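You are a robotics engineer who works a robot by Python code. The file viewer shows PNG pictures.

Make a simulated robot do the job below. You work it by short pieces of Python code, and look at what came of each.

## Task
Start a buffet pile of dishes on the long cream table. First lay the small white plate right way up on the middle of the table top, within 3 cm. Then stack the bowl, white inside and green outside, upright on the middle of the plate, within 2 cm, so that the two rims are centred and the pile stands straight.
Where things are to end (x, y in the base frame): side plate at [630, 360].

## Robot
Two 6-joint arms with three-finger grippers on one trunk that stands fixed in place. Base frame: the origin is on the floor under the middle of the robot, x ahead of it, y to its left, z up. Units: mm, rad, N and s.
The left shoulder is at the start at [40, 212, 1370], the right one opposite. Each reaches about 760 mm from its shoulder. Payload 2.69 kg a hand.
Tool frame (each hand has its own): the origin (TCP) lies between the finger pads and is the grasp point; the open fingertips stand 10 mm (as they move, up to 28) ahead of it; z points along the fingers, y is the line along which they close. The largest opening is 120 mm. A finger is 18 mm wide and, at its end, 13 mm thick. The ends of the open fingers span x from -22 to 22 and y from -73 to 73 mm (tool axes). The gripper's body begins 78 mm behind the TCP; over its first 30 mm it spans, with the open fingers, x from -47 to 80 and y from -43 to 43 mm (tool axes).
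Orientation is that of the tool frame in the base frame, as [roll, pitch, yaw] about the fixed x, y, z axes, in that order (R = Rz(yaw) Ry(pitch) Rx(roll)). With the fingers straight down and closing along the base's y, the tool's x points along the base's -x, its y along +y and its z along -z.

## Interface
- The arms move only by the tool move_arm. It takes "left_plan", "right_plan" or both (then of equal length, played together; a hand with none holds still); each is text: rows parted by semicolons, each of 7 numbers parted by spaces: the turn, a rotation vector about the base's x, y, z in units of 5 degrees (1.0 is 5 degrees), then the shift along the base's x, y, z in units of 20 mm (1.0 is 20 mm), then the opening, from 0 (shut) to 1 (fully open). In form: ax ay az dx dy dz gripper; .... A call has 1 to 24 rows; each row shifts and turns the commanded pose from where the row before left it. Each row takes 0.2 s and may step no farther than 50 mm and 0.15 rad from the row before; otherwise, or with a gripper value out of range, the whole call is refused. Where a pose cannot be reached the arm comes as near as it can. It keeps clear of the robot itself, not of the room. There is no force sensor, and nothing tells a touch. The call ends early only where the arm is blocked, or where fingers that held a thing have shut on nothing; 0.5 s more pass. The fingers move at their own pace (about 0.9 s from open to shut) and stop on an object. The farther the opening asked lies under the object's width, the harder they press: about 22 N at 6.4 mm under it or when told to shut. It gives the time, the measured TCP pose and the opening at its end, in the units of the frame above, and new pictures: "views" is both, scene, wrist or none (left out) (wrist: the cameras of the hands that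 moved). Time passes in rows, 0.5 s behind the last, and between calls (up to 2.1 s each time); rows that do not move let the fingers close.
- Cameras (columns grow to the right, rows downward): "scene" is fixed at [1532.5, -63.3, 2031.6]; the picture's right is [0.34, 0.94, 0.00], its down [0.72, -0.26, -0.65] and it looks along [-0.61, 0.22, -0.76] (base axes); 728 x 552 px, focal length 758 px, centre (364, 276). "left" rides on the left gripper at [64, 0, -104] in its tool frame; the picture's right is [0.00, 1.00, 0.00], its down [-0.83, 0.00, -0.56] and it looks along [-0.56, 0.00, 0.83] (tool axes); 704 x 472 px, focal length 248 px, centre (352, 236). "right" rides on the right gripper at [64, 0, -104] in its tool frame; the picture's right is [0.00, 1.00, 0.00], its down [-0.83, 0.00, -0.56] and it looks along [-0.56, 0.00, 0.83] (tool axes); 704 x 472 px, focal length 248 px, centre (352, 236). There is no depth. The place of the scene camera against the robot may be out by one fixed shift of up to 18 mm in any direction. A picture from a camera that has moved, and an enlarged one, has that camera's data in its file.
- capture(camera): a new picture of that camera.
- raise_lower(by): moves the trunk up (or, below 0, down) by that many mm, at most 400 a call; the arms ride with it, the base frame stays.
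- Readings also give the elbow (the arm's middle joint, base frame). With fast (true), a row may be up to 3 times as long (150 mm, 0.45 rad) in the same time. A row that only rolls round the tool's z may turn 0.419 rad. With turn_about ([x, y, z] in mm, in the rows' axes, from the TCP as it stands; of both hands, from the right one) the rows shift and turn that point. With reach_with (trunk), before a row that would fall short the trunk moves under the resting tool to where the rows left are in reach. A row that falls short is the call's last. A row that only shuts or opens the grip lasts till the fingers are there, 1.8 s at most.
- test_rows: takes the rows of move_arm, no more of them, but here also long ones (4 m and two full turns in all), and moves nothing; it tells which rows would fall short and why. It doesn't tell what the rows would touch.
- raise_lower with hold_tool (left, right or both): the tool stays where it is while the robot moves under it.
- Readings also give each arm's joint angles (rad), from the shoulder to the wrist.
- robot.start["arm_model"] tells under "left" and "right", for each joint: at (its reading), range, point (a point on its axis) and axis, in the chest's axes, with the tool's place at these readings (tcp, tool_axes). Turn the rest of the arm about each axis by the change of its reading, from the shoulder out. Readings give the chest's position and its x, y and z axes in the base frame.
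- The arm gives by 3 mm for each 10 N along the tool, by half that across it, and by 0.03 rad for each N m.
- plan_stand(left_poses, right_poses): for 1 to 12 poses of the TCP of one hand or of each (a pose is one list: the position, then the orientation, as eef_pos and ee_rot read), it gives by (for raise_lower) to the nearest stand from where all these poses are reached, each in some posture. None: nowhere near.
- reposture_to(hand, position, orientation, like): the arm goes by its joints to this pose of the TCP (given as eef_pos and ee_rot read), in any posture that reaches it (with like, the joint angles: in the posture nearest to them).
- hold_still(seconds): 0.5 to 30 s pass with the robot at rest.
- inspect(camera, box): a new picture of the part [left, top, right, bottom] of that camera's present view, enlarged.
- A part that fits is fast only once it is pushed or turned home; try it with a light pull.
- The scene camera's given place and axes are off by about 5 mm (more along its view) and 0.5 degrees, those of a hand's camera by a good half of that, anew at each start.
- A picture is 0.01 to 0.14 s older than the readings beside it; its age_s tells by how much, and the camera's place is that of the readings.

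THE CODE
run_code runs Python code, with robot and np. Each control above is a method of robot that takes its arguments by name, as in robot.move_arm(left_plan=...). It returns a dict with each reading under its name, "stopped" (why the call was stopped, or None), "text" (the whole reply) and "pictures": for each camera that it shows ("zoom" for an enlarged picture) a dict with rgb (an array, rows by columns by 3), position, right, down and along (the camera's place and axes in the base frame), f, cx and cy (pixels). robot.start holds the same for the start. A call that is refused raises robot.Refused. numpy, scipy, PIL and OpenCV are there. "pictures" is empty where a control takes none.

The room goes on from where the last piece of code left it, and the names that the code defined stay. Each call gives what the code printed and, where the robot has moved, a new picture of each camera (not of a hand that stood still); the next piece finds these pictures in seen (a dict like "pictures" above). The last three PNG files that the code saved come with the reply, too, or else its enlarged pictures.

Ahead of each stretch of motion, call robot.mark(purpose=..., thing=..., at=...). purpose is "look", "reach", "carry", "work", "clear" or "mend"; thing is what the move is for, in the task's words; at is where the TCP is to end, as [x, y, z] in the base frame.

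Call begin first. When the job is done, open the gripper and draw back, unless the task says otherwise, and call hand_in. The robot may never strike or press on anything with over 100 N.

Request:
begin()

```text
The code runs in /workdir/runs/start0.
t: 0.0
left_eef_pos: [241.5, 364.5, 1050.0]
left_ee_rot: [-3.141, 0.001, 3.139]
left_width: 120.2
left_joint angles: [-0.353, 1.414, 0.0, 2.302, 1.22, -1.41, 0.731]
left_elbow: [50.3, 502.2, 1317.4]
right_eef_pos: [454.3, -211.9, 910.4]
right_ee_rot: [3.141, 0.0, -3.141]
right_width: 119.8
right_joint angles: [0.536, 0.0, 0.0, 1.145, 0.0, -1.682, 0.0]
right_elbow: [212.2, -211.4, 1131.1]
trunk travel left (down, up): [-497.0, 0.0]
chest position: [1.7, -0.2, 1369.3]
chest axes: [[1.0, 0.0, -0.0002], [0.0, 1.0, -0.0002], [0.0002, 0.0002, 1.0]]
at 0 s; pictures: scene, right, left
```

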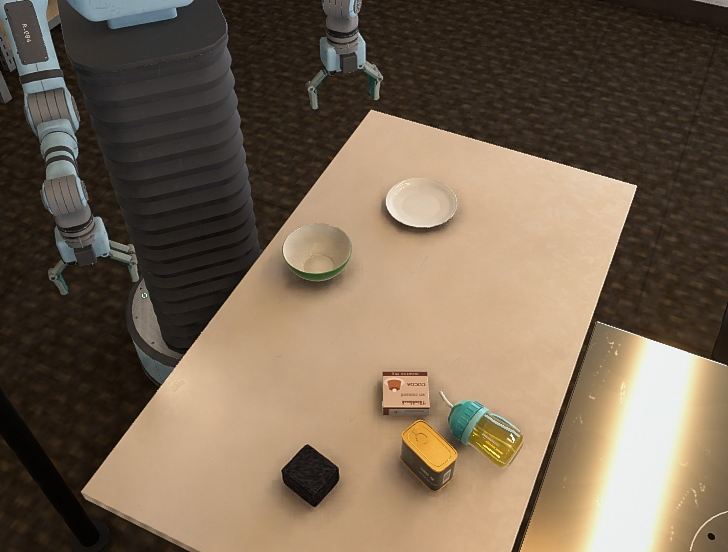

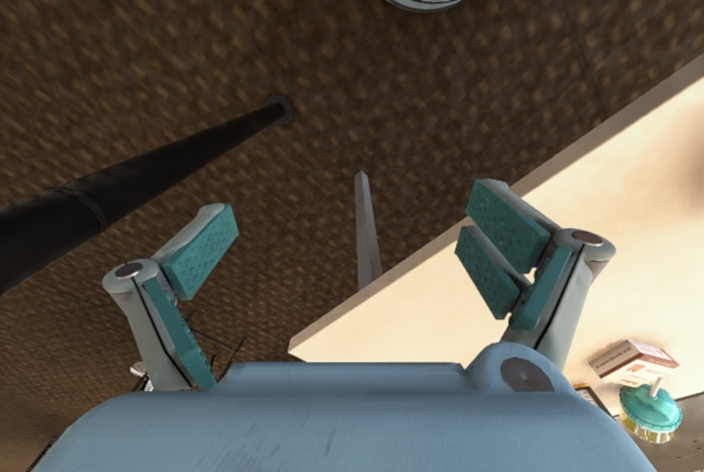

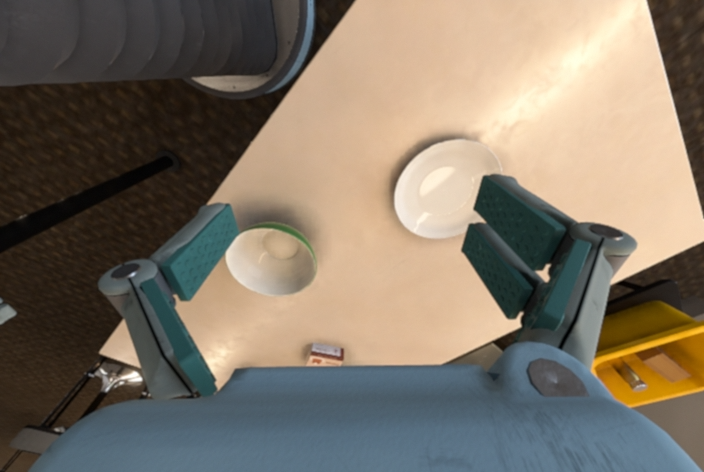

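```python
import json
from PIL import Image
S=robot.start
print(S.keys())
for k,v in S['pictures'].items():
    print(k,{a:b for a,b in v.items() if a!='rgb'})
print(S['arm_model'])
P0=S['pictures']
z1=robot.inspect(camera='scene',box=[370,160,480,244])
z2=robot.inspect(camera='scene',box=[262,210,372,294])
z3=robot.inspect(camera='left',box=[370,120,550,250])
for i,z in enumerate([z1,z2,z3]):
    p=z['pictures']['zoom'];print({a:b for a,b in p.items() if a!='rgb'},p['rgb'].shape)
    Image.fromarray(p['rgb']).save(f'z{i}.png')
```

```text
dict_keys(['stopped', 'text', 't', 'left_eef_pos', 'left_ee_rot', 'left_width', 'left_joint angles', 'left_elbow', 'right_eef_pos', 'right_ee_rot', 'right_width', 'right_joint angles', 'right_elbow', 'trunk travel left (down, up)', 'chest position', 'chest axes', 'pictures', 'arm_model'])
scene {'position': array([1532.5,  -63.3, 2031.6]), 'right': array([0.3407, 0.9402, 0.    ]), 'down': array([ 0.7159, -0.2594, -0.6483]), 'along': array([-0.6095,  0.2209, -0.7614]), 'f': 758.3, 'cx': 364.0, 'cy': 276.0, 'age_s': 0.097}
right {'position': array([ 390. , -211. , 1013.4]), 'right': array([-3.7e-03,  1.0e+00, -5.0e-04]), 'down': array([0.8302, 0.0033, 0.5575]), 'along': array([ 0.5575,  0.0017, -0.8302]), 'f': 248.1, 'cx': 352.0, 'cy': 236.0, 'age_s': 0.021}
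left {'position': array([ 177.6,  363.9, 1153.7]), 'right': array([6.1e-03, 1.0e+00, 1.0e-04]), 'down': array([ 0.8311, -0.0052,  0.5561]), 'along': array([ 0.5561, -0.0033, -0.8311]), 'f': 248.1, 'cx': 352.0, 'cy': 236.0, 'age_s': 0.045}
{'left': {'at': [-0.35256, 1.41441, 0.0, 2.30279, 1.22033, -1.41092, 0.73147], 'range': [[-1.15192, 2.96706], [-0.40143, 2.56563], [0.0, 0.0], [0.03491, 2.51327], [-2.86234, 2.86234], [-2.00713, 2.00713], [-3.00197, 3.00197]], 'point': [[39.8, 147.2, 0.1], [39.8, 211.8, 0.1], [35.1, 298.7, -12.7], [50.1, 501.4, -52.2], [122.4, 471.3, -73.8], [241.7, 364.1, -99.7], [241.7, 364.0, -154.7]], 'axis': [[0.0, -1.0, -0.0002], [0.9385, 0.0001, -0.3452], [0.0, 0.0, 0.0], [-0.341, -0.1556, -0.9271], [-0.734, 0.6602, 0.1592], [-0.6687, -0.7435, 0.0005], [0.0002, 0.0004, 1.0]], 'slides': [False, False, False, False, False, False, False], 'tcp': [241.6, 364.0, -320.1], 'tool_axes': [[-1.0, 0.0009, 0.0002], [0.0009, 1.0, -0.0004], [-0.0002, -0.0004, -1.0]]}, 'right': {'at': [0.53617, 0.0, 0.0, 1.14581, 0.0, -1.6818, 0.0], 'range': [[-1.15192, 2.96706], [-0.40143, 2.56563], [0.0, 0.0], [0.03491, 2.51327], [-2.86234, 2.86234], [-2.00713, 2.00713], [-3.00197, 3.00197]], 'point': [[39.8, -147.6, 0.1], [39.8, -212.3, 0.1], [84.7, -212.3, -75.5], [213.4, -212.2, -237.7], [292.5, -212.2, -256.8], [453.9, -212.2, -238.7], [453.9, -212.2, -293.7]], 'axis': [[0.0, -1.0, -0.0002], [-0.8596, 0.0001, -0.511], [0.0, 0.0, 0.0], [0.0, -1.0, -0.0002], [0.9938, 0.0, 0.1111], [0.0, -1.0, -0.0001], [0.0002, 0.0001, -1.0]], 'slides': [False, False, False, False, False, False, False], 'tcp': [453.9, -212.2, -459.1], 'tool_axes': [[-1.0, 0.0, -0.0002], [0.0, 1.0, 0.0001], [0.0002, 0.0001, -1.0]]}}
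{'position': array([1532.5,  -63.3, 2031.6]), 'right': array([0.3407, 0.9402, 0.    ]), 'down': array([ 0.7159, -0.2594, -0.6483]), 'along': array([-0.6095,  0.2209, -0.7614]), 'f': 4983.1, 'cx': -36.9, 'cy': 762.3, 'age_s': 0.097} (552, 728, 3)
{'position': array([1532.5,  -63.3, 2031.6]), 'right': array([0.3407, 0.9402, 0.    ]), 'down': array([ 0.7159, -0.2594, -0.6483]), 'along': array([-0.6095,  0.2209, -0.7614]), 'f': 4983.1, 'cx': 672.9, 'cy': 433.7, 'age_s': 0.097} (552, 728, 3)
{'position': array([ 177.6,  363.9, 1153.7]), 'right': array([6.1e-03, 1.0e+00, 1.0e-04]), 'down': array([ 0.8311, -0.0052,  0.5561]), 'along': array([ 0.5561, -0.0033, -0.8311]), 'f': 900.9, 'cx': -40.1, 'cy': 421.2, 'age_s': 0.045} (472, 704, 3)
at 0 s; pictures: z0.png, z1.png, z2.png
```

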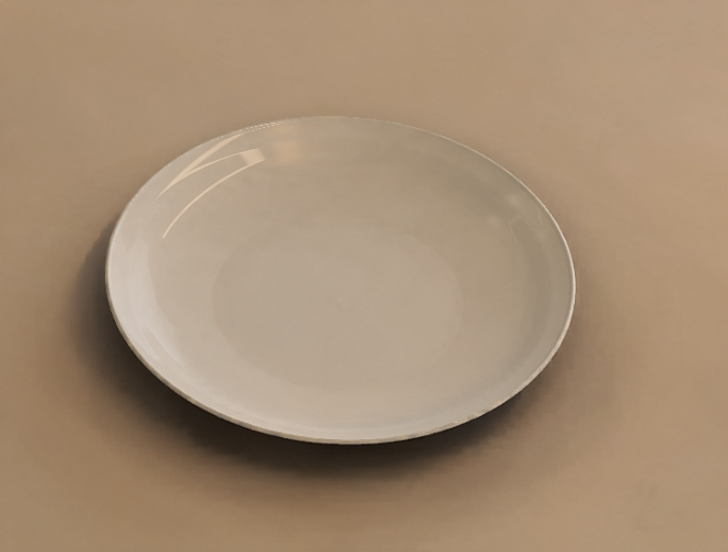

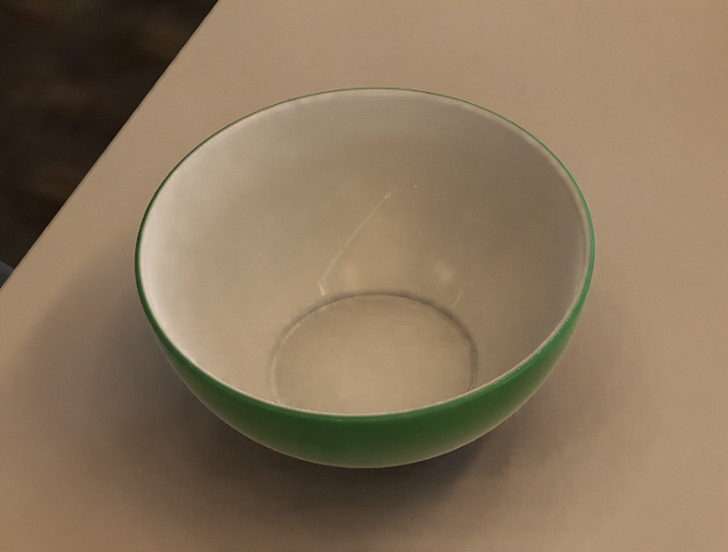

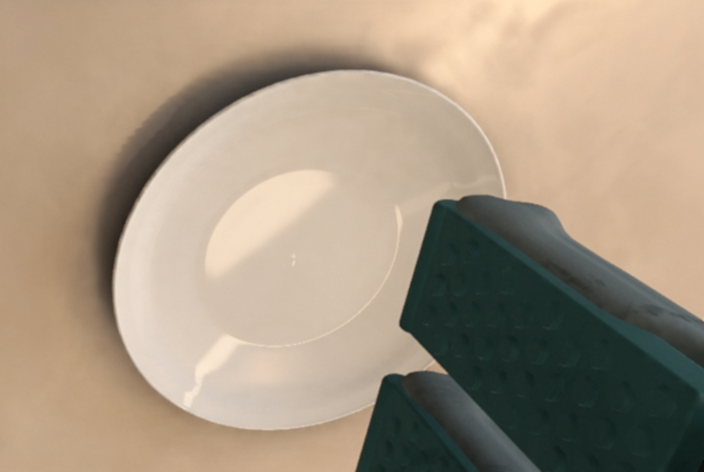

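```python
Zp=z1['pictures']['zoom'];Zb=z2['pictures']['zoom'];Lp=z3['pictures']['zoom']
Lb=robot.inspect(camera='left',box=[200,205,350,305])['pictures']['zoom']
Image.fromarray(Lb['rgb']).save('z0.png')
Image.fromarray(P0['left']['rgb']).resize((1408,944),Image.BICUBIC).save('z1.png')
Image.fromarray(P0['scene']['rgb']).resize((1456,1104),Image.BICUBIC).save('z2.png')
```

```text
at 0 s; pictures: z0.png, z1.png, z2.png
```

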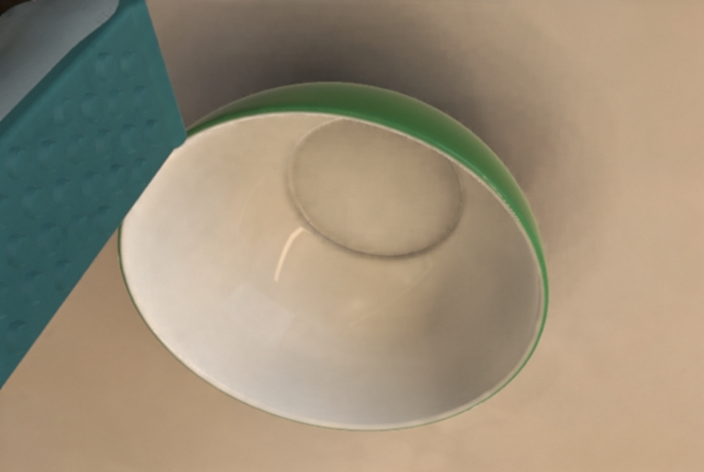

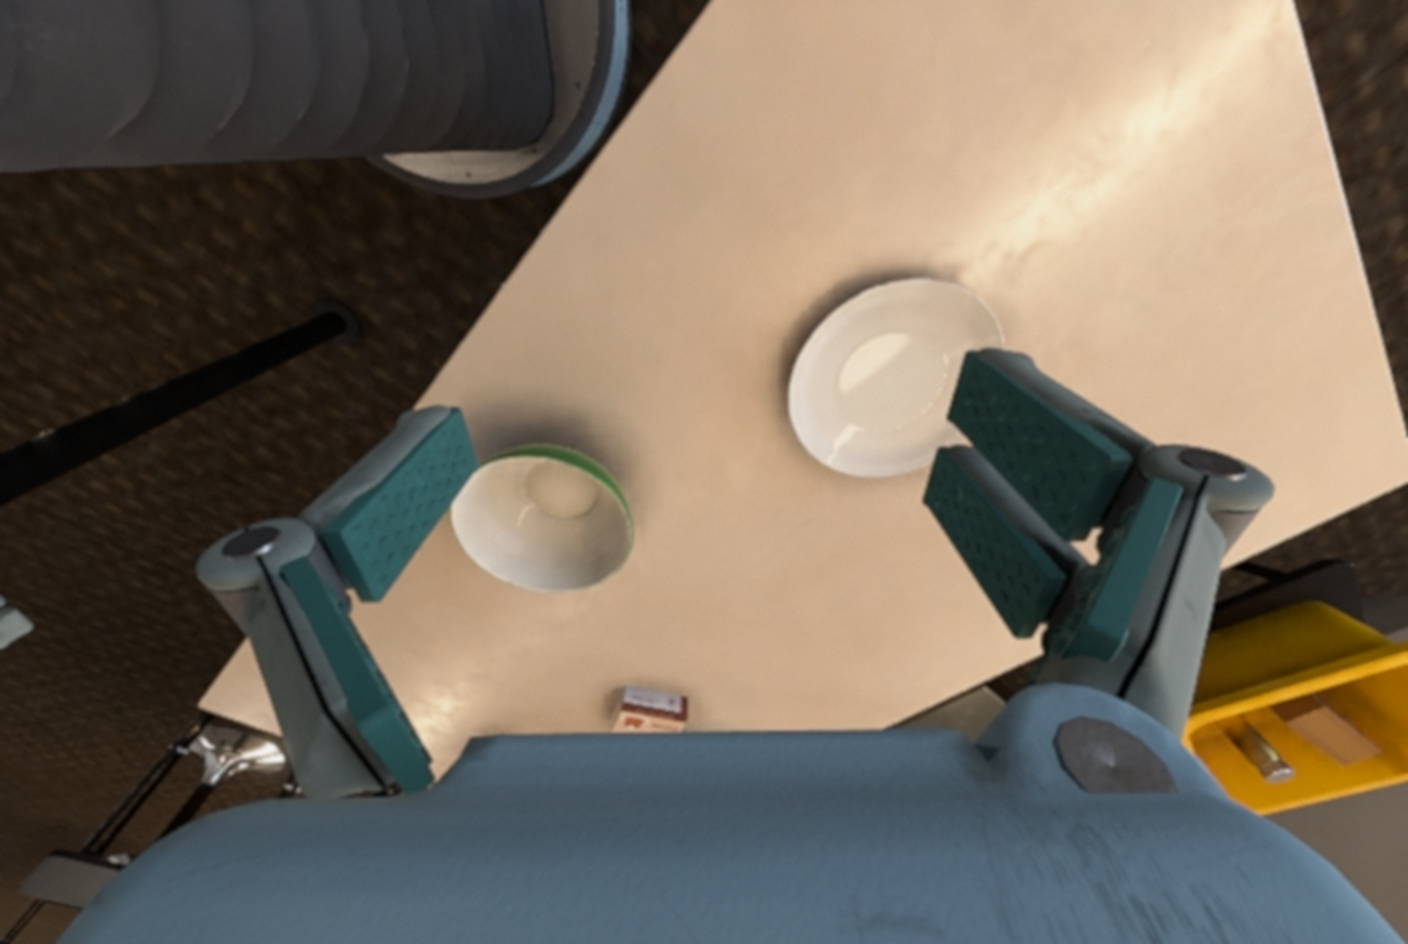

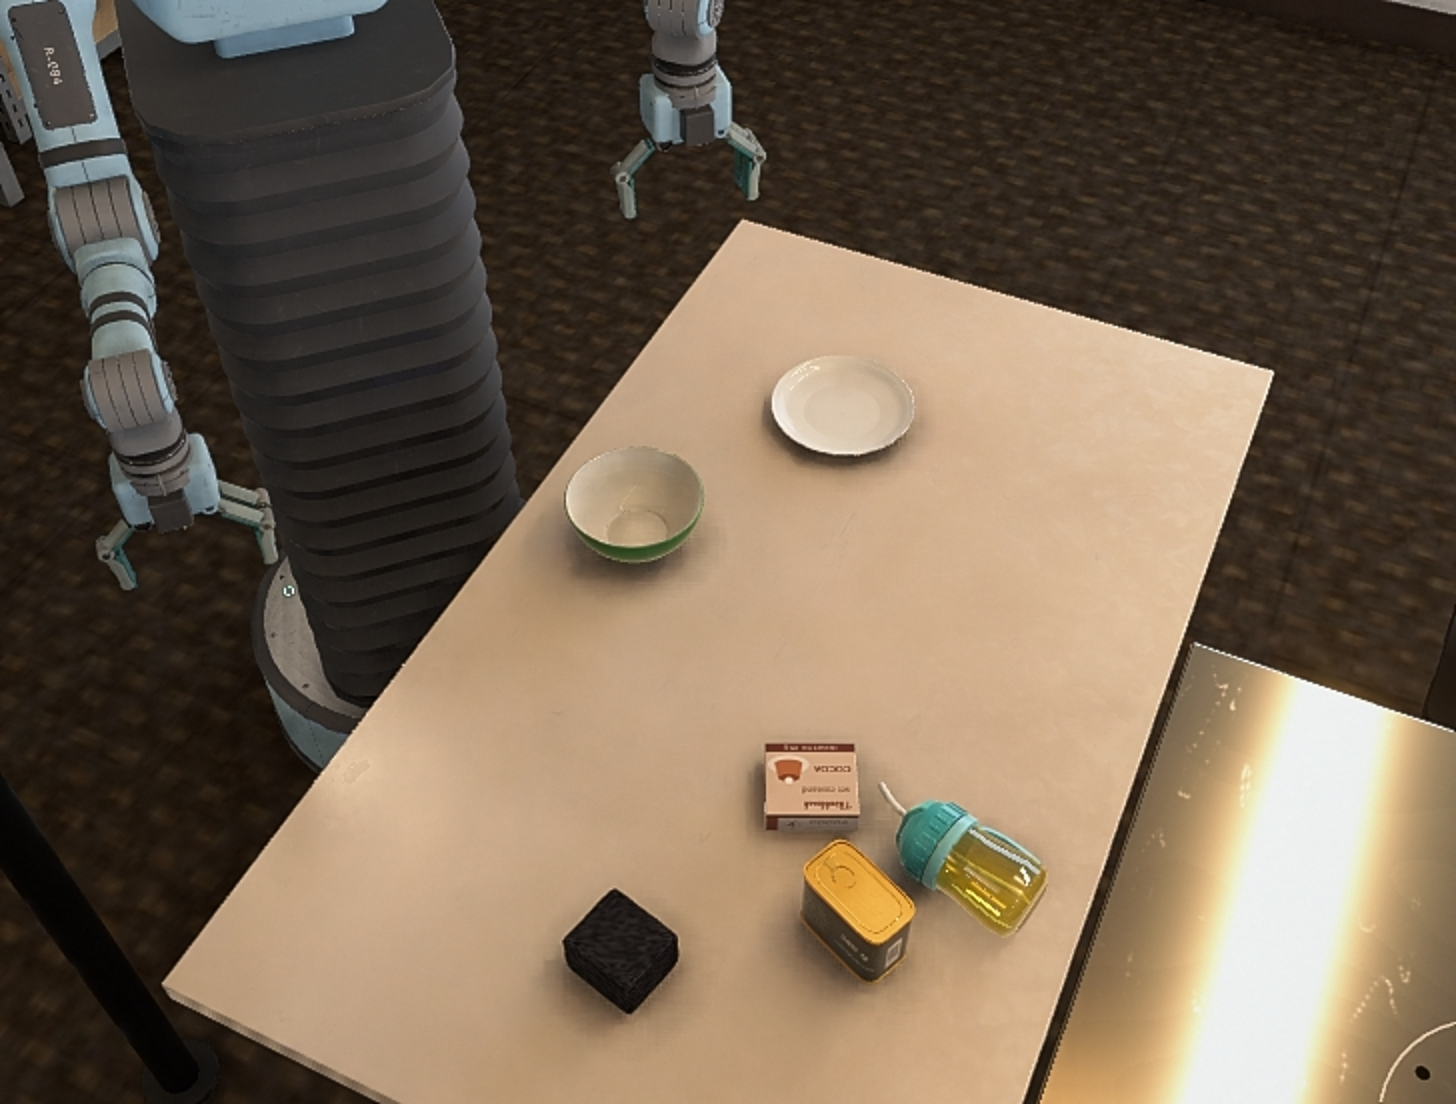

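```python
from scipy.optimize import least_squares
from scipy.spatial.transform import Rotation as Rot
import cv2
def ray(p,u,v):
    d=p['along']+p['right']*(u-p['cx'])/p['f']+p['down']*(v-p['cy'])/p['f'];return d/np.linalg.norm(d)
def onz(p,u,v,z):
    d=ray(p,u,v);return p['position']+d*(z-p['position'][2])/d[2]
def proj(p,X):
    X=np.atleast_2d(X)-p['position'];w=X@p['along']
    return np.stack([p['cx']+p['f']*(X@p['right'])/w,p['cy']+p['f']*(X@p['down'])/w],1)
def tri(obs):
    A=np.zeros((3,3));b=np.zeros(3)
    for p,u,v in obs:
        d=ray(p,u,v);M=np.eye(3)-np.outer(d,d);A+=M;b+=M@p['position']
    X=np.linalg.solve(A,b)
    return X,[np.linalg.norm(np.cross(X-p['position'],ray(p,u,v))) for p,u,v in obs]
def fitcirc(obs,x0):
    def res(x):
        return np.concatenate([[np.linalg.norm(onz(p,u,v,x[2])[:2]-x[:2])-x[3] for u,v in pts] for p,pts in obs])
    r=least_squares(res,x0);return r.x,np.round(r.fun,1)
def fitz(p,pts,z):
    X=np.array([onz(p,u,v,z)[:2] for u,v in pts])
    r=least_squares(lambda x:np.linalg.norm(X-x[:2],axis=1)-x[2],[*X.mean(0),70]);return np.round(r.x,1),round(r.fun.std(),2)
pS=[(106,270),(118,218),(170,161),(250,126),(330,116),(420,128),(500,165),(555,220),(576,285),(555,355),(490,411),(420,436),(350,443),(280,436),(200,406),(135,352)]
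pL=[(113,295),(128,220),(170,152),(250,93),(350,69),(430,89),(484,135),(505,190),(370,405),(270,430),(190,412),(135,363)]
bS=[(135,262),(160,186),(230,124),(300,96),(370,87),(450,96),(530,133),(580,190),(595,250),(572,322),(500,385),(440,410),(360,420),(280,411),(210,378),(155,321)]
bL=[(118,240),(135,308),(200,376),(280,416),(370,431),(460,415),(520,366),(547,295),(525,226),(470,172),(400,131),(300,110),(220,121)]
print('plate',fitcirc([(Zp,pS),(Lp,pL)],[400,520,750,80]))
print('bowl',fitcirc([(Zb,bS),(Lb,bL)],[450,220,800,80]))
sc=P0['scene'];lf=P0['left'];rt=P0['right']
print('corner',tri([(sc,82,493),(lf,99.5,353),(rt,289,350)]))
print('corner LR',tri([(lf,99.5,353),(rt,289,350)]))
print('corner SR',tri([(sc,82,493),(rt,289,350)]))
print('plate centre',tri([(Zp,339,302),(Lp,294,261)]))
for z in [700,720,740,760]:
    print(z,[np.round(onz(sc,*uv,z)[:2]) for uv in [(82,493),(371.5,110),(637,186)]])
```

```text
plate (array([350.87332926, 514.99775386, 770.08293416,  86.04197116]), array([ 3.2,  2.9,  1.2, -1. , -2.5, -3.8, -5.1, -5.5, -4.9, -3.7, -2.1,
       -0.8,  0.5,  2. ,  2.9,  3.6, -4.6, -5.4, -3.6, -1.2,  1.9,  3.8,
        6.4,  7.9,  6.9,  4.1,  0.1, -3.2]))
bowl (array([457.88678556, 220.94000638, 825.19547566,  75.67256715]), array([ 1.8,  1. , -0.3, -1. , -1.6, -2. , -2.5, -2.7, -2.3, -1.9, -2. ,
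       -1.5, -1.4, -0.4, -0.5,  0.4, -0.4,  0.2, -0.3,  0.4,  1.7,  3.1,
        2.2,  4. ,  3.5,  1.1,  1. ,  0.5, -0.1]))
corner (array([ 818.18488722, -331.34480934,  759.84484243]), [np.float64(4.590490358695982), np.float64(6.640380697716297), np.float64(9.636167883111346)])
corner LR (array([ 804.11874107, -320.5461244 ,  767.89176395]), [np.float64(6.274419987136018), np.float64(6.274419987136174)])
corner SR (array([ 817.04135964, -330.95589114,  753.88228071]), [np.float64(6.128655919194582), np.float64(6.128655919194599)])
plate centre (array([351.19474582, 515.30615513, 758.21996851]), [np.float64(4.927174443643428), np.float64(4.927174443643692)])
700 [array([ 785., -349.]), array([-107.,  554.]), array([ 420., 1085.])]
720 [array([ 797., -344.]), array([-83., 544.]), array([ 437., 1068.])]
740 [array([ 808., -340.]), array([-58., 535.]), array([ 453., 1050.])]
760 [array([ 819., -336.]), array([-33., 526.]), array([ 470., 1033.])]
at 0 s; pictures: none, as the robot has not moved
```

```python
for z in [755,765,775,785]: print('plate',z,fitz(Zp,pS,z),fitz(Lp,pL,z))
for z in [805,815,825,835]: print('bowl',z,fitz(Zb,bS,z),fitz(Lb,bL,z))
g1=robot.inspect(camera='scene',box=[284,30,405,122])['pictures']['zoom']
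g2=robot.inspect(camera='scene',box=[35,210,156,302])['pictures']['zoom']
def Rof(rpy): return Rot.from_euler('xyz',rpy).as_matrix()
for i,(g,h) in enumerate([(g1,'left'),(g2,'right')]):
    im=g['rgb'].copy();R=Rof(S[h+'_ee_rot']);t=np.array(S[h+'_eef_pos'])
    for q in [(-9,-60,10),(9,-60,10),(-9,-73,10),(9,-73,10),(-22,60,10),(22,60,10),(-22,73,10),(22,73,10)]:
        u,v=proj(g,t+R@np.array(q))[0];cv2.circle(im,(int(u),int(v)),3,(255,0,0),-1)
    Image.fromarray(im).save(f'z{i}.png')
rc=robot.inspect(camera='right',box=[230,290,380,390])['pictures']['zoom']
Image.fromarray(rc['rgb']).save('z2.png')
```

```text
plate 755 (array([336.7, 517.3,  86.1]), np.float64(0.16)) (array([358.8, 528.2,  91.7]), np.float64(0.37))
plate 765 (array([346.1, 512.8,  85.4]), np.float64(0.16)) (array([354.2, 524. ,  89.4]), np.float64(0.36))
plate 775 (array([355.4, 508.2,  84.8]), np.float64(0.16)) (array([349.7, 519.9,  87.1]), np.float64(0.35))
plate 785 (array([364.8, 503.7,  84.1]), np.float64(0.16)) (array([345.1, 515.8,  84.8]), np.float64(0.34))
bowl 805 (array([439.5, 224. ,  75.9]), np.float64(0.47)) (array([475.8, 214.1,  81.6]), np.float64(0.66))
bowl 815 (array([448.4, 221.7,  75.2]), np.float64(0.47)) (array([467.3, 218.4,  79.2]), np.float64(0.64))
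bowl 825 (array([457.3, 219.3,  74.6]), np.float64(0.47)) (array([458.7, 222.7,  76.9]), np.float64(0.63))
bowl 835 (array([466.2, 217. ,  74. ]), np.float64(0.46)) (array([450.2, 227. ,  74.5]), np.float64(0.61))
at 0 s; pictures: z0.png, z1.png, z2.png
```

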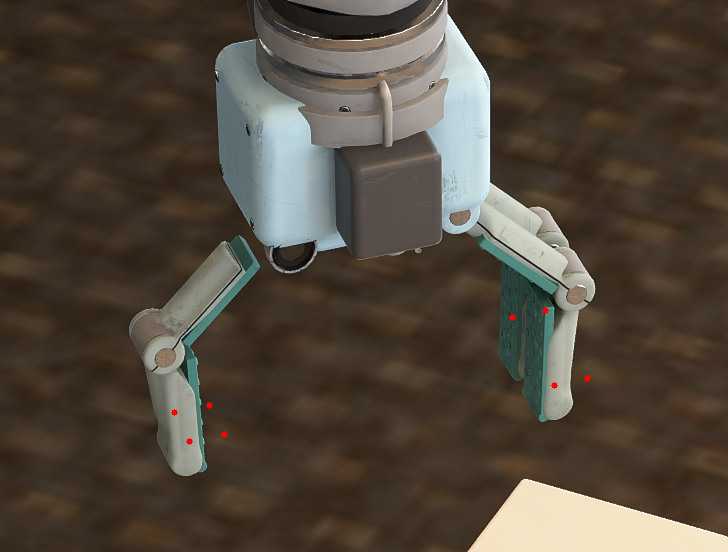

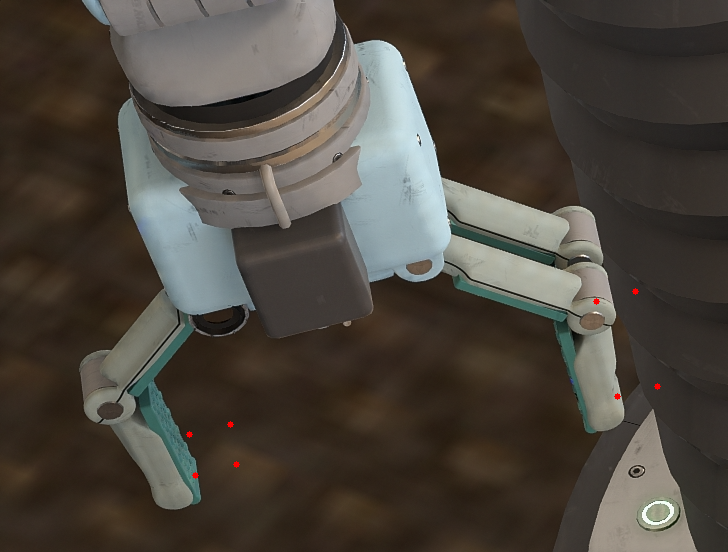

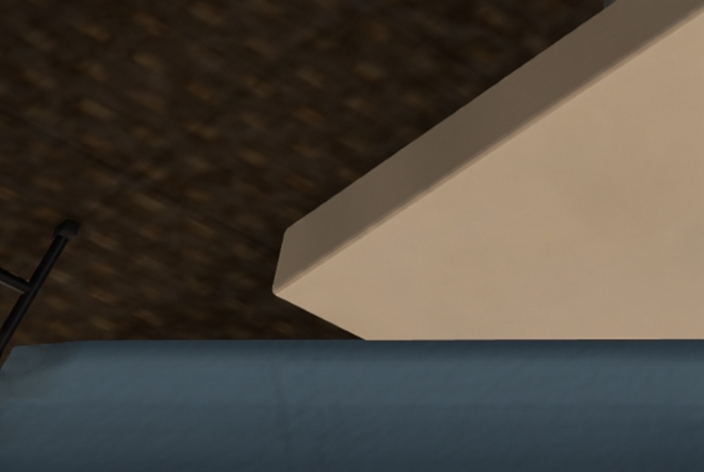

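```python
def adj(p,c):
    # c: shift (3) and rot(3, deg) in the camera's own axes
    B=np.stack([p['right'],p['down'],p['along']],1)
    B2=B@Rot.from_rotvec(np.radians(c[3:])).as_matrix()
    q={k:v for k,v in p.items()};q['position']=p['position']+B@c[:3];q['right'],q['down'],q['along']=B2.T
    return q
def toolpt(r,h,q): return np.array(r[h+'_eef_pos'])+Rof(r[h+'_ee_rot'])@np.array(q,float)
def circres(p,pts,c):
    return np.array([np.linalg.norm(onz(p,u,v,c[2])[:2]-c[:2])-c[3] for u,v in pts])
def base_res(x):
    cs,cl,cr=x[0:6],x[6:12],x[12:18];pl=x[18:22];bw=x[22:26];tx,ty,tz,yaw,L,W=x[26:32]
    r=[cs[:3]/11,cs[3:]/.35,cl[:3]/2.2,cl[3:]/.25,cr[:3]/2.2,cr[3:]/.25,[(tx-630)/4,(ty-360)/4]]
    r+=[circres(adj(Zp,cs),pS,pl)/.7,circres(adj(Lp,cl),pL,pl)/.7,circres(adj(Zb,cs),bS,bw)/1,circres(adj(Lb,cl),bL,bw)/1]
    a=np.array([np.cos(yaw),np.sin(yaw),0]);b=np.array([-a[1],a[0],0]);C=np.array([tx,ty,tz])
    c1=C-a*W/2-b*L/2;c2=C-a*W/2+b*L/2;c3=C+a*W/2+b*L/2
    s=adj(sc,cs);l=adj(lf,cl);rr=adj(rt,cr)
    r+=[(proj(s,[c1,c2,c3])-[(81.5,493),(371.5,109.7),(637,186)]).ravel()/.7,(proj(l,c1)[0]-(99,353.5))/.8,(proj(adj(rc,cr),c1)[0]-(272,293))/3]
    for u,v in [(356,0),(250,143),(210,199)]: r.append([((onz(l,u,v,tz)-C)@a+W/2)/1.5])
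    for u,v in [(647.5,0),(704,220)]: r.append([((onz(l,u,v,tz)-C)@b-L/2)/2])
    for u,v in [(704,242),(615,283),(446,362.5)]: r.append([((onz(l,u,v,tz)-C)@a-W/2)/4])
    for g,h,q,uv in [(g1,'left',(-9,-60,10),(206,471)),(g1,'left',(-22,60,10),(541,422)),(g2,'right',(-9,-60,10),(200,502)),(g2,'right',(-22,60,10),(588,433))]:
        r.append((proj(adj(g,cs),toolpt(S,h,q))[0]-uv)/6)
    return np.concatenate(r)
x0=np.r_[np.zeros(18),350,518,775,86,458,222,825,76,630,360,750,.8,1220,720]
f=least_squares(base_res,x0);X=f.x;sd=np.sqrt(np.diag(np.linalg.inv(f.jac.T@f.jac)))
np.set_printoptions(suppress=True,precision=2,linewidth=150)
for n,s in [('scene',slice(0,6)),('left',slice(6,12)),('right',slice(12,18)),('plate',slice(18,22)),('bowl',slice(22,26)),('table',slice(26,32))]: print(n,X[s],sd[s])
print(f.fun)
cs,cl=X[:6],X[6:12]
print('plate centre',tri([(adj(Zp,cs),339,302),(adj(Lp,cl),294,261)]))
wS=[(213,295),(232,256),(280,230),(340,222),(410,236),(452,270),(463,305),(445,347),(400,378),(340,389),(270,373),(228,340)]
wL=[(206,265),(220,220),(260,183),(320,169),(398,210),(392,262),(350,318),(280,346),(235,338)]
print('well',fitcirc([(adj(Zp,cs),wS),(adj(Lp,cl),wL)],[350,520,750,40]))
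fS=[(272,365),(290,328),(330,301),(375,293),(420,300),(460,325),(478,365)]
fL=[(289,175),(303,219),(345,249),(390,257),(435,245),(463,205),(305,138)]
print('bowl floor',fitcirc([(adj(Zb,cs),fS),(adj(Lb,cl),fL)],[450,220,760,30]))
```

```text
scene [ 6.11 -5.86  9.16  0.32  0.02 -0.21] [5.22 4.41 3.94 0.15 0.17 0.12]
left [ 0.93 -0.55  2.21  0.08  0.19  0.23] [1.38 1.94 1.36 0.16 0.11 0.14]
right [ 0.1   0.88 -0.39 -0.11 -0.   -0.03] [1.83 1.97 2.12 0.22 0.21 0.24]
plate [345.23 518.   784.12  84.69] [1.74 1.56 1.8  0.29]
bowl [448.81 229.85 833.49  74.25] [1.46 1.05 1.63 0.28]
table [ 630.46  362.07  764.21    0.79 1219.66  719.55] [1.76 1.75 2.1  0.   3.87 2.79]
[ 0.56 -0.53  0.83  0.92  0.06 -0.59  0.42 -0.25  1.    0.33  0.76  0.91  0.05  0.4  -0.18 -0.42 -0.   -0.11  0.11  0.52 -0.46  0.08 -0.   -0.18
  0.17  0.6   0.06 -0.18 -0.18 -0.09 -0.16 -0.11 -0.01  0.61  0.33  0.09 -0.07 -0.77  0.35  0.45  0.54 -0.7  -0.22 -0.07 -0.09  0.65 -0.11 -0.53
  1.2   0.59 -0.01  0.04 -0.01  0.2   0.18  0.14  0.44  0.55  0.06  0.26 -0.22  0.25 -0.38 -0.09  0.13  0.38 -0.82 -0.87 -0.31  0.45 -0.85  0.77
  0.52 -1.34 -0.77 -0.31 -0.19 -0.58 -0.14 -0.99 -1.08  0.04 -0.16  0.06 -1.15  0.02  0.21  0.18 -1.13 -0.67  0.4  -0.02  0.11 -0.29  0.38  0.4
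 -0.09 -0.27  0.2   0.72  0.06  0.06  0.34]
plate centre (array([346.22, 517.62, 771.31]), [np.float64(0.2597891527408649), np.float64(0.2597891527407994)])
well (array([346.47, 518.35, 771.26,  43.93]), array([ 2.2,  1.5, -0.8, -1.5,  0.4,  0.9,  0.3, -1. , -0.8,  0.3,  1.2,  1.8, -3.1, -1.2, -0.7, -1.3,  2.8, -0.1, -1.3, -0.2,  0.7]))
bowl floor (array([449.11, 230.11, 774.66,  34.38]), array([ 0.4,  0.3,  0.4, -0.1, -0.3, -0.2,  0.1, -0.7,  0.3,  0.1, -0.3, -0.1,  0.4, -0.3]))
at 0 s; pictures: none, as the robot has not moved
```

```python
def ontoolx(p,r,h,u,v,x):
    R=Rof(r[h+'_ee_rot']);t=np.array(r[h+'_eef_pos'])
    o=R.T@(p['position']-t);d=R.T@ray(p,u,v);return o+d*(x-o[0])/d[0]
for n,uv,x in [('piv+',(460,217),-28),('kn+',(576,294),-23),('tip+in',(541,422),-22),('kn-',(165,357),-10),('tip-in',(206,471),-9),('piv-',(292,252),-15)]:
    print(n,ontoolx(adj(g1,cs),S,'left',*uv,x))
for n,uv,x in [('piv+',(419,266),-28),('kn+',(592,320),-23),('tip+in',(588,433),-22),('kn-',(110,409),-10),('tip-in',(200,502),-9),('piv-',(219,318),-15)]:
    print(n,ontoolx(adj(g2,cs),S,'right',*uv,x))
for n,uv,x in [('kn+',(606,231),23),('tip+',(482,176),22),('tip+b',(474,209),4),('tip+c',(468,224),-4),('tip+d',(461,250),-22),('kn-',(125,271),10),('tip-',(231,204),9),('piv',(557,379),28)]:
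    print(n,ontoolx(adj(lf,cl),S,'left',*uv,x),ontoolx(lf,S,'left',*uv,x))
AM=S['arm_model']['left']
def fk(q,chest=np.array([1.7,-.2,1369.3])):
    R=np.eye(3);t=np.zeros(3);pts=[]
    for i in range(7):
        a=np.array(AM['axis'][i]);p=np.array(AM['point'][i]);pts.append(R@p+t+chest)
        if i==2: continue
        Ri=Rot.from_rotvec(a/np.linalg.norm(a)*(q[i]-AM['at'][i])).as_matrix()
        t=t+R@(p-Ri@p);R=R@Ri
    return R@np.array(AM['tcp'])+t+chest,R@np.array(AM['tool_axes']).T,pts
idx=[0,1,3,4,5,6];rg=np.array(AM['range'])[idx]
def ik(p,R,q0,dz=0):
    ch=np.array([1.7,-.2,1369.3+dz])
    def full(x): q=np.zeros(7);q[idx]=x;return q
    def res(x):
        a,B,_=fk(full(x),ch);return np.r_[a-p,200*Rot.from_matrix(B@R.T).as_rotvec()]
    r=least_squares(res,np.clip(np.array(q0)[idx],rg[:,0]+1e-3,rg[:,1]-1e-3),bounds=(rg[:,0],rg[:,1]))
    return full(r.x),np.linalg.norm(r.fun),fk(full(r.x),ch)[2][3]
def Rg(psi,th,flip=False):
    psi,th=np.radians([psi,th]);h=np.array([np.cos(psi),np.sin(psi),0]);up=np.array([0,0,1.])
    z=h*np.cos(th)-up*np.sin(th);y=-h*np.sin(th)-up*np.cos(th)
    if flip:y=-y
    return np.stack([np.cross(y,z),y,z],1)
def hv(psi): return np.array([np.cos(np.radians(psi)),np.sin(np.radians(psi)),0])
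rng=np.random.default_rng(0)
def allik(p,R,dz):
    out=[]
    for k in range(14):
        q0=np.zeros(7);q0[idx]=rng.uniform(rg[:,0],rg[:,1])
        if k==0:q0=np.array(AM['at'])
        q,e,el=ik(p,R,q0,dz)
        if e<1 and not any(np.abs(q-o[0]).max()<.05 for o in out): out.append((q,el))
    return out
for dz in [-150]:
  for psi in [0,20,45]:
    print('pick',dz,psi)
    for o in allik(np.array([345,518,790])-95*hv(psi),Rg(psi,28),dz):print('  ',*o)
  for psi in [0,20]:
    print('place',dz,psi)
    for o in allik(np.array([630,360,790])-95*hv(psi),Rg(psi,28),dz):print('  ',*o)
```

```text
piv+ [-28.    27.84 -86.56]
kn+ [-23.    72.62 -42.26]
tip+in [-22.    60.66   9.55]
kn- [-10.   -73.62 -41.8 ]
tip-in [ -9.   -60.84   9.94]
piv- [-15.   -28.19 -76.98]
piv+ [-28.    30.17 -88.66]
kn+ [-23.    72.9  -42.37]
tip+in [-22.    60.14   8.96]
kn- [-10.   -73.63 -42.53]
tip-in [ -9.   -61.12   9.29]
piv- [-15.   -32.07 -74.59]
kn+ [ 23.   75.8 -39.8] [ 23.    76.12 -40.39]
tip+ [22.   61.02  9.59] [22.   60.63  9.6 ]
tip+b [ 4.   62.74 11.11] [ 4.   62.08 10.54]
tip+c [-4.   61.11  9.61] [-4.   60.36  8.84]
tip+d [-22.    62.24  10.95] [-22.    61.38   9.92]
kn- [ 10.   -72.56 -41.25] [ 10.   -74.5  -43.17]
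tip- [  9.   -58.84   8.62] [  9.   -60.82   7.18]
piv [ 28.    27.9  -84.47] [ 28.    27.57 -86.13]
pick -150 0
   [-0.86  0.99  0.    1.38  0.68  0.51  1.91] [ -62.75  456.62 1093.67]
   [-0.86  0.99  0.    1.38 -2.46 -0.51 -1.23] [ -62.72  456.68 1093.78]
pick -150 20
   [-0.86  0.83  0.    1.74  1.91  0.49  0.68] [ -90.04  428.65 1070.08]
   [-0.86  0.83  0.    1.74 -1.23 -0.49 -2.46] [ -90.04  428.7  1070.15]
pick -150 45
   [-0.58  0.44  0.    1.91  2.36  0.88 -0.04] [-81.91 335.91 982.7 ]
place -150 0
   [ 0.16  0.38  0.    1.24  0.7  -0.36  1.21] [111.26 321.2  955.15]
   [ 0.16  0.38  0.    1.24 -2.44  0.36 -1.93] [111.31 321.24 955.17]
place -150 20
   [ 0.18  0.13  0.    1.31 -0.47 -0.51  2.26] [121.96 249.64 938.71]
   [ 0.18  0.13  0.    1.31  2.68  0.51 -0.89] [122.01 249.66 938.72]
at 0 s; pictures: none, as the robot has not moved
```

```python
def interp(p0,R0,p1,R1,n):
    rv=Rot.from_matrix(R1@R0.T).as_rotvec()
    return [(p0+(p1-p0)*s,Rot.from_rotvec(rv*s).as_matrix()@R0) for s in np.linspace(0,1,n+1)[1:]]
def track(poses,q,dz):
    Q=[np.array(q)];E=[];EL=[]
    for p,R in poses:
        q,e,el=ik(p,R,Q[-1],dz);Q.append(q);E.append(e);EL.append(el)
    return np.array(Q),np.array(E),np.array(EL)
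R0=Rof(S['left_ee_rot']);p0=np.array(S['left_eef_pos'])
PC=np.array([345.5,518,790]);TC=np.array([630,360,790.])
for dz in [-120,-180,-240]:
  for a,b in [(-30,-20),(-15,-15),(0,-5),(20,5),(45,15)]:
    st=p0+[0,0,max(dz,-100)]
    q,_,_=ik(st,R0,AM['at'],dz)
    pre=PC-150*hv(a)+[0,0,30]
    A=interp(st,R0,pre,Rg(a,26),12)+interp(pre,Rg(a,26),PC-95*hv(a),Rg(a,26),2)
    B=interp(PC-95*hv(a)+[0,0,40],Rg(a,26),TC-95*hv(b),Rg(b,26),8)
    Q,E,EL=track(A+B,q,dz)
    print(dz,a,b,'err',E.max().round(1),'minq5',np.abs(Q[:,5]).min().round(2),'maxstep',np.abs(np.diff(Q,axis=0)).max().round(2),'pick',Q[14],'place',Q[-1],'elb',EL[13].round(),EL[-1].round())
```

```text
-120 -30 -20 err 57.0 minq5 0.8 maxstep 0.51 pick [-0.01  0.89  0.    0.21  2.47 -1.37 -0.7 ] place [ 0.61  0.48  0.    0.21  2.   -0.8  -0.46] elb [  67.  440. 1066.] [ 213.  347. 1052.]
-120 -15 -15 err 68.4 minq5 0.57 maxstep 0.79 pick [-0.3   0.84  0.    0.55  2.83 -1.11 -0.67] place [ 0.4   0.46  0.    0.61  1.93 -0.61 -0.19] elb [  10.  431. 1055.] [ 169.  342. 1018.]
-120 0 -5 err 80.8 minq5 0.4 maxstep 1.38 pick [-0.01  0.71  0.    0.03  2.84 -1.35 -0.8 ] place [ 0.65  0.37  0.    0.03  2.39 -0.7  -0.78] elb [  66.  402. 1026.] [ 228.  319. 1048.]
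-120 20 5 err 64.6 minq5 0.18 maxstep 0.71 pick [-0.68  0.71  0.    1.75 -0.6  -0.51  3.  ] place [ 0.18  0.29  0.    1.09  0.56 -0.18  1.29] elb [ -77.  402. 1059.] [119. 296. 978.]
-120 45 15 err 38.5 minq5 0.27 maxstep 0.44 pick [-0.51  0.37  0.    1.81 -0.78 -0.87  3.  ] place [ 0.19  0.17  0.    1.13 -0.49 -0.27  2.3 ] elb [-68. 317. 997.] [123. 262. 971.]
-180 -30 -20 err 78.2 minq5 0.68 maxstep 0.6 pick [-0.01  0.98  0.    0.21  2.48 -1.51 -0.63] place [ 0.32  0.57  0.    0.92  1.69 -0.68  0.2 ] elb [  68.  456. 1027.] [146. 370. 964.]
-180 -15 -15 err 97.4 minq5 0.39 maxstep 0.58 pick [-0.36  0.96  0.    0.61  2.86 -1.21 -0.57] place [ 0.24  0.55  0.    1.09  1.53 -0.56  0.42] elb [   8.  452. 1023.] [127. 365. 953.]
-180 0 -5 err 113.4 minq5 0.82 maxstep 1.4 pick [-0.02  0.8   0.    0.03  2.82 -1.5  -0.71] place [ 0.71  0.44  0.    0.03  2.24 -0.82 -0.62] elb [ 65. 422. 985.] [ 235.  337. 1007.]
-180 20 5 err 92.8 minq5 0.43 maxstep 0.77 pick [-0.77  0.78  0.    1.99 -0.6  -0.76  3.  ] place [ 0.12  0.35  0.    1.42  0.27 -0.43  1.66] elb [ -82.  419. 1021.] [101. 313. 919.]
-180 45 15 err 62.5 minq5 0.53 maxstep 0.63 pick [-0.6   0.46  0.    2.04 -0.73 -1.    3.  ] place [ 0.14  0.21  0.    1.45 -0.23 -0.53  2.06] elb [-83. 343. 957.] [108. 273. 909.]
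-240 -30 -20 err 92.6 minq5 0.59 maxstep 0.44 pick [-0.41  1.15  0.    0.63  2.86 -1.36 -0.52] place [ 0.25  0.67  0.    1.23  1.49 -0.69  0.59] elb [  19.  479. 1009.] [125. 394. 914.]
-240 -15 -15 err 114.7 minq5 1.05 maxstep 0.59 pick [ 0.06  1.    0.    0.03  2.57 -1.67 -0.58] place [ 0.86  0.58  0.    0.03  1.86 -1.05 -0.35] elb [ 79. 459. 974.] [245. 373. 991.]
-240 0 -5 err 138.5 minq5 0.95 maxstep 0.96 pick [-0.01  0.91  0.    0.03  2.78 -1.63 -0.6 ] place [ 0.81  0.52  0.    0.03  2.04 -0.95 -0.43] elb [ 67. 443. 949.] [245. 358. 975.]
-240 20 5 err 118.5 minq5 0.65 maxstep 1.44 pick [-0.82  0.86  0.    2.21 -0.61 -1.02  3.  ] place [ 0.11  0.42  0.    1.66  0.24 -0.65  1.77] elb [-80. 433. 978.] [ 98. 332. 867.]
-240 45 15 err 88.8 minq5 0.76 maxstep 1.35 pick [-0.66  0.63  0.    2.27 -0.62 -1.21  3.  ] place [ 0.14  0.25  0.    1.69 -0.13 -0.76  1.99] elb [-82. 384. 925.] [109. 284. 852.]
at 0 s; pictures: none, as the robot has not moved
```

```python
for dz in [-170,-200,-230]:
  for a,b in [(25,-10),(35,-10),(45,-15)]:
    st=p0+[0,0,dz]
    q=AM['at'];th=22
    pre=PC-150*hv(a)+[0,0,10]
    A=interp(st,R0,pre,Rg(a,th,1),12)+interp(pre,Rg(a,th,1),PC-95*hv(a),Rg(a,th,1),2)
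    B=interp(PC-95*hv(a)+[0,0,50],Rg(a,th,1),TC-95*hv(b)+[0,0,50],Rg(b,th,1),8)+[(TC-95*hv(b),Rg(b,th,1))]
    Q,E,EL=track(A+B,q,dz)
    print(dz,a,b,'err',E.max().round(1),'minq5',np.abs(Q[:,5]).min().round(2),'maxstep',np.abs(np.diff(Q,axis=0)).max().round(2),'pre',Q[12],'place',Q[-1],'elb',EL[11].round(),EL[-1].round(), 'maxq3',Q[:,3].max().round(2))
print('pole',onz(rt,280,107,0),onz(sc,91,537,0))
for uv in [(227,24),(226,42),(212,55),(100,70),(75,62)]: print([onz(adj(sc,cs),*uv,z).round() for z in (1050,1150)])
print('column',onz(lf,270,72,250),onz(lf,276,60,250),onz(lf,0,86,900))
```

```text
-170 25 -10 err 1.1 minq5 0.25 maxstep 0.69 pre [-1.02  0.72  0.    1.92 -1.37 -0.71  0.69] place [ 0.18  0.49  0.    1.1   1.62 -0.41 -2.81] elb [-133.  404. 1061.] [116. 350. 950.] maxq3 2.5
-170 35 -10 err 0.0 minq5 0.3 maxstep 0.59 pre [-0.89  0.5   0.    2.02 -1.16 -0.77  0.31] place [ 0.18  0.49  0.    1.1   1.62 -0.41 -2.81] elb [-141.  352. 1016.] [116. 350. 950.] maxq3 2.5
-170 45 -15 err 1.6 minq5 0.28 maxstep 0.75 pre [-0.74  0.27  0.    2.05 -1.08 -0.87  0.03] place [ 0.25  0.52  0.    0.98  1.78 -0.53 -3.  ] elb [-127.  291.  971.] [130. 359. 960.] maxq3 2.48
-200 25 -10 err 6.1 minq5 0.33 maxstep 0.62 pre [-1.13  0.85  0.    2.05 -1.26 -0.84  0.67] place [ 0.15  0.54  0.    1.26  1.38 -0.42 -2.5 ] elb [-122.  432. 1063.] [106. 362. 924.] maxq3 2.51
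-200 35 -10 err 6.6 minq5 0.38 maxstep 0.53 pre [-0.96  0.59  0.    2.15 -1.06 -0.87  0.26] place [ 0.15  0.54  0.    1.26  1.38 -0.42 -2.5 ] elb [-142.  375. 1007.] [106. 362. 924.] maxq3 2.51
-200 45 -15 err 2.0 minq5 0.36 maxstep 0.69 pre [-0.77  0.32  0.    2.19 -0.99 -0.95 -0.06] place [ 0.2   0.57  0.    1.14  1.63 -0.52 -2.77] elb [-133.  304.  951.] [118. 370. 933.] maxq3 2.51
-230 25 -10 err 79.0 minq5 0.67 maxstep 0.3 pre [-1.15  0.88  0.    2.14 -1.19 -0.95  0.58] place [-1.15  2.36  0.    1.74 -0.85 -0.67  1.45] elb [-117.  438. 1039.] [ 242.  419. 1198.] maxq3 2.51
-230 35 -10 err 17.3 minq5 0.45 maxstep 0.5 pre [-1.03  0.71  0.    2.28 -0.99 -1.    0.25] place [ 0.12  0.59  0.    1.4   1.19 -0.45 -2.23] elb [-135.  402. 1001.] [ 99. 374. 901.] maxq3 2.51
-230 45 -15 err 11.9 minq5 0.43 maxstep 0.65 pre [-0.8   0.38  0.    2.32 -0.92 -1.05 -0.13] place [ 0.17  0.62  0.    1.29  1.49 -0.53 -2.54] elb [-135.  320.  930.] [110. 383. 910.] maxq3 2.51
pole [ 504.84 -473.62    0.  ] [ 530.15 -490.18    0.  ]
[array([-123.,  194., 1050.]), array([  46.,  169., 1150.])]
[array([ -48.,  175., 1050.]), array([ 113.,  151., 1150.])]
[array([  -7.,  133., 1050.]), array([ 150.,  113., 1150.])]
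[array([ -32., -114., 1050.]), array([ 127., -108., 1150.])]
[array([ -82., -163., 1050.]), array([  82., -152., 1150.])]
column [181.15 114.84 250.  ] [151.54 138.32 250.  ] [187.37  55.55 900.  ]
at 0 s; pictures: none, as the robot has not moved
```

```python
robot.mark(purpose='reach',thing='small white plate',at=[241,364,850])
r1=robot.raise_lower(by=-200);print(r1['text'])
L1=robot.capture(camera='left')['pictures']['left']
print(proj(L1,[[345.5+85*np.cos(a),518+85*np.sin(a),784] for a in np.arange(0,6.28,.785)]))
```

```text
t: 3.0
left_eef_pos: [242.6, 364.5, 851.5]
left_ee_rot: [-3.141, 0.001, 3.141]
left_width: 120.2
left_joint angles: [-0.349, 1.419, 0.0, 2.306, 1.225, -1.412, 0.735]
left_elbow: [49.9, 502.4, 1116.9]
right_eef_pos: [453.7, -212.0, 711.5]
right_ee_rot: [3.141, 0.0, -3.141]
right_width: 119.8
right_joint angles: [0.536, 0.0, 0.0, 1.154, 0.0, -1.689, 0.0]
right_elbow: [213.4, -210.7, 930.8]
trunk travel left (down, up): [-297.0, 200.0]
chest position: [-0.4, -0.0, 1168.6]
chest axes: [[1.0, 0.0, 0.0], [0.0, 1.0, -0.0001], [0.0, 0.0001, 1.0]]
[[487.61 337.53]
 [550.27 323.42]
 [604.6  282.91]
 [615.38 229.14]
 [554.84 201.54]
 [466.82 229.69]
 [424.4  283.45]
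 [438.62 323.71]]
at 3 s; pictures: scene, right, left
```

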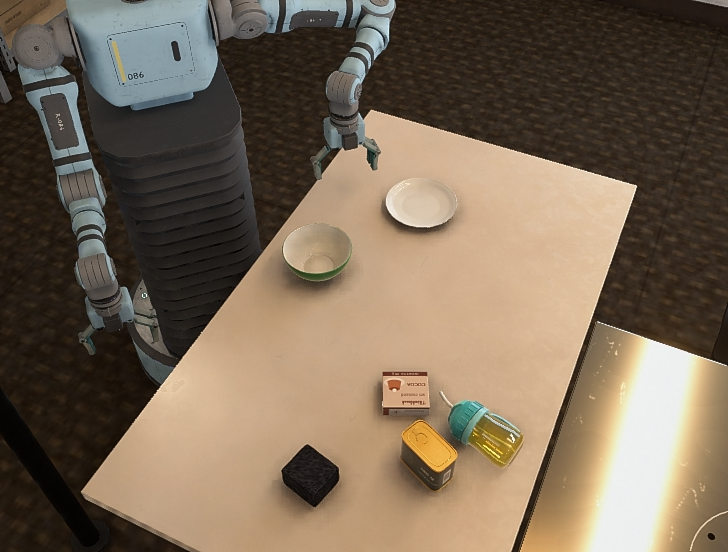

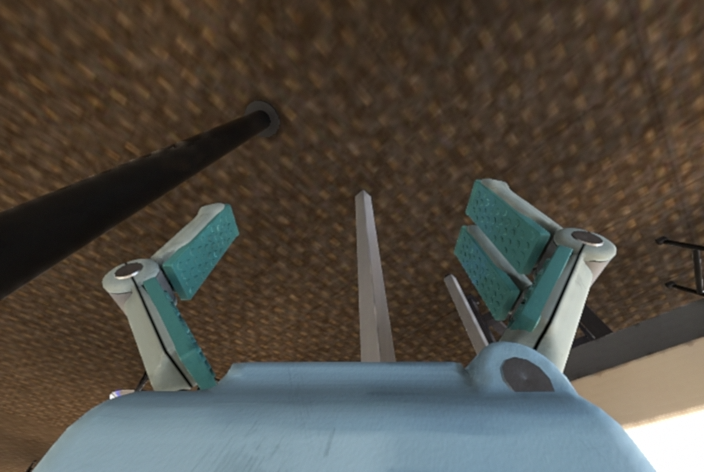

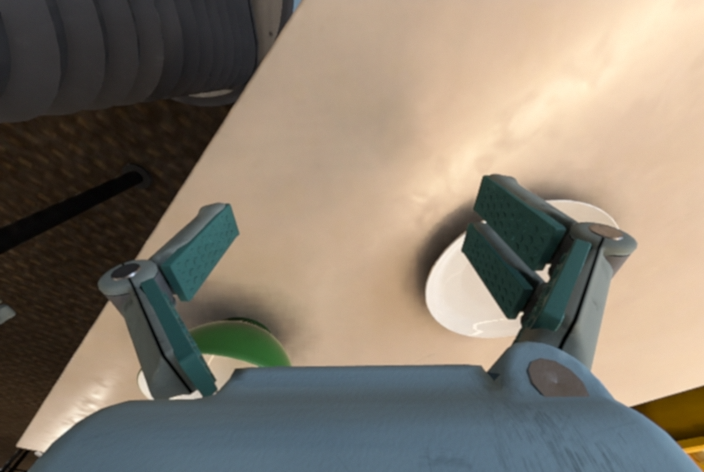

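```python
R1=robot.capture(camera='right')['pictures']['right']
L1p=robot.inspect(camera='left',box=[405,190,645,351])['pictures']['zoom']
L1b=robot.inspect(camera='left',box=[125,290,305,411])['pictures']['zoom']
R1e=robot.inspect(camera='right',box=[524,310,704,431])['pictures']['zoom']
for i,p in enumerate([L1p,L1b,R1e]): Image.fromarray(p['rgb']).save(f'z{i}.png')
print(R1e['position'],R1e['along'],R1e['cx'],R1e['cy'],R1e['f'])
```

```text
[ 389.3 -212.4  815.7] [ 0.56  0.   -0.83] -669.1 -288.7 967.9
at 3 s; pictures: z0.png, z1.png, z2.png
```

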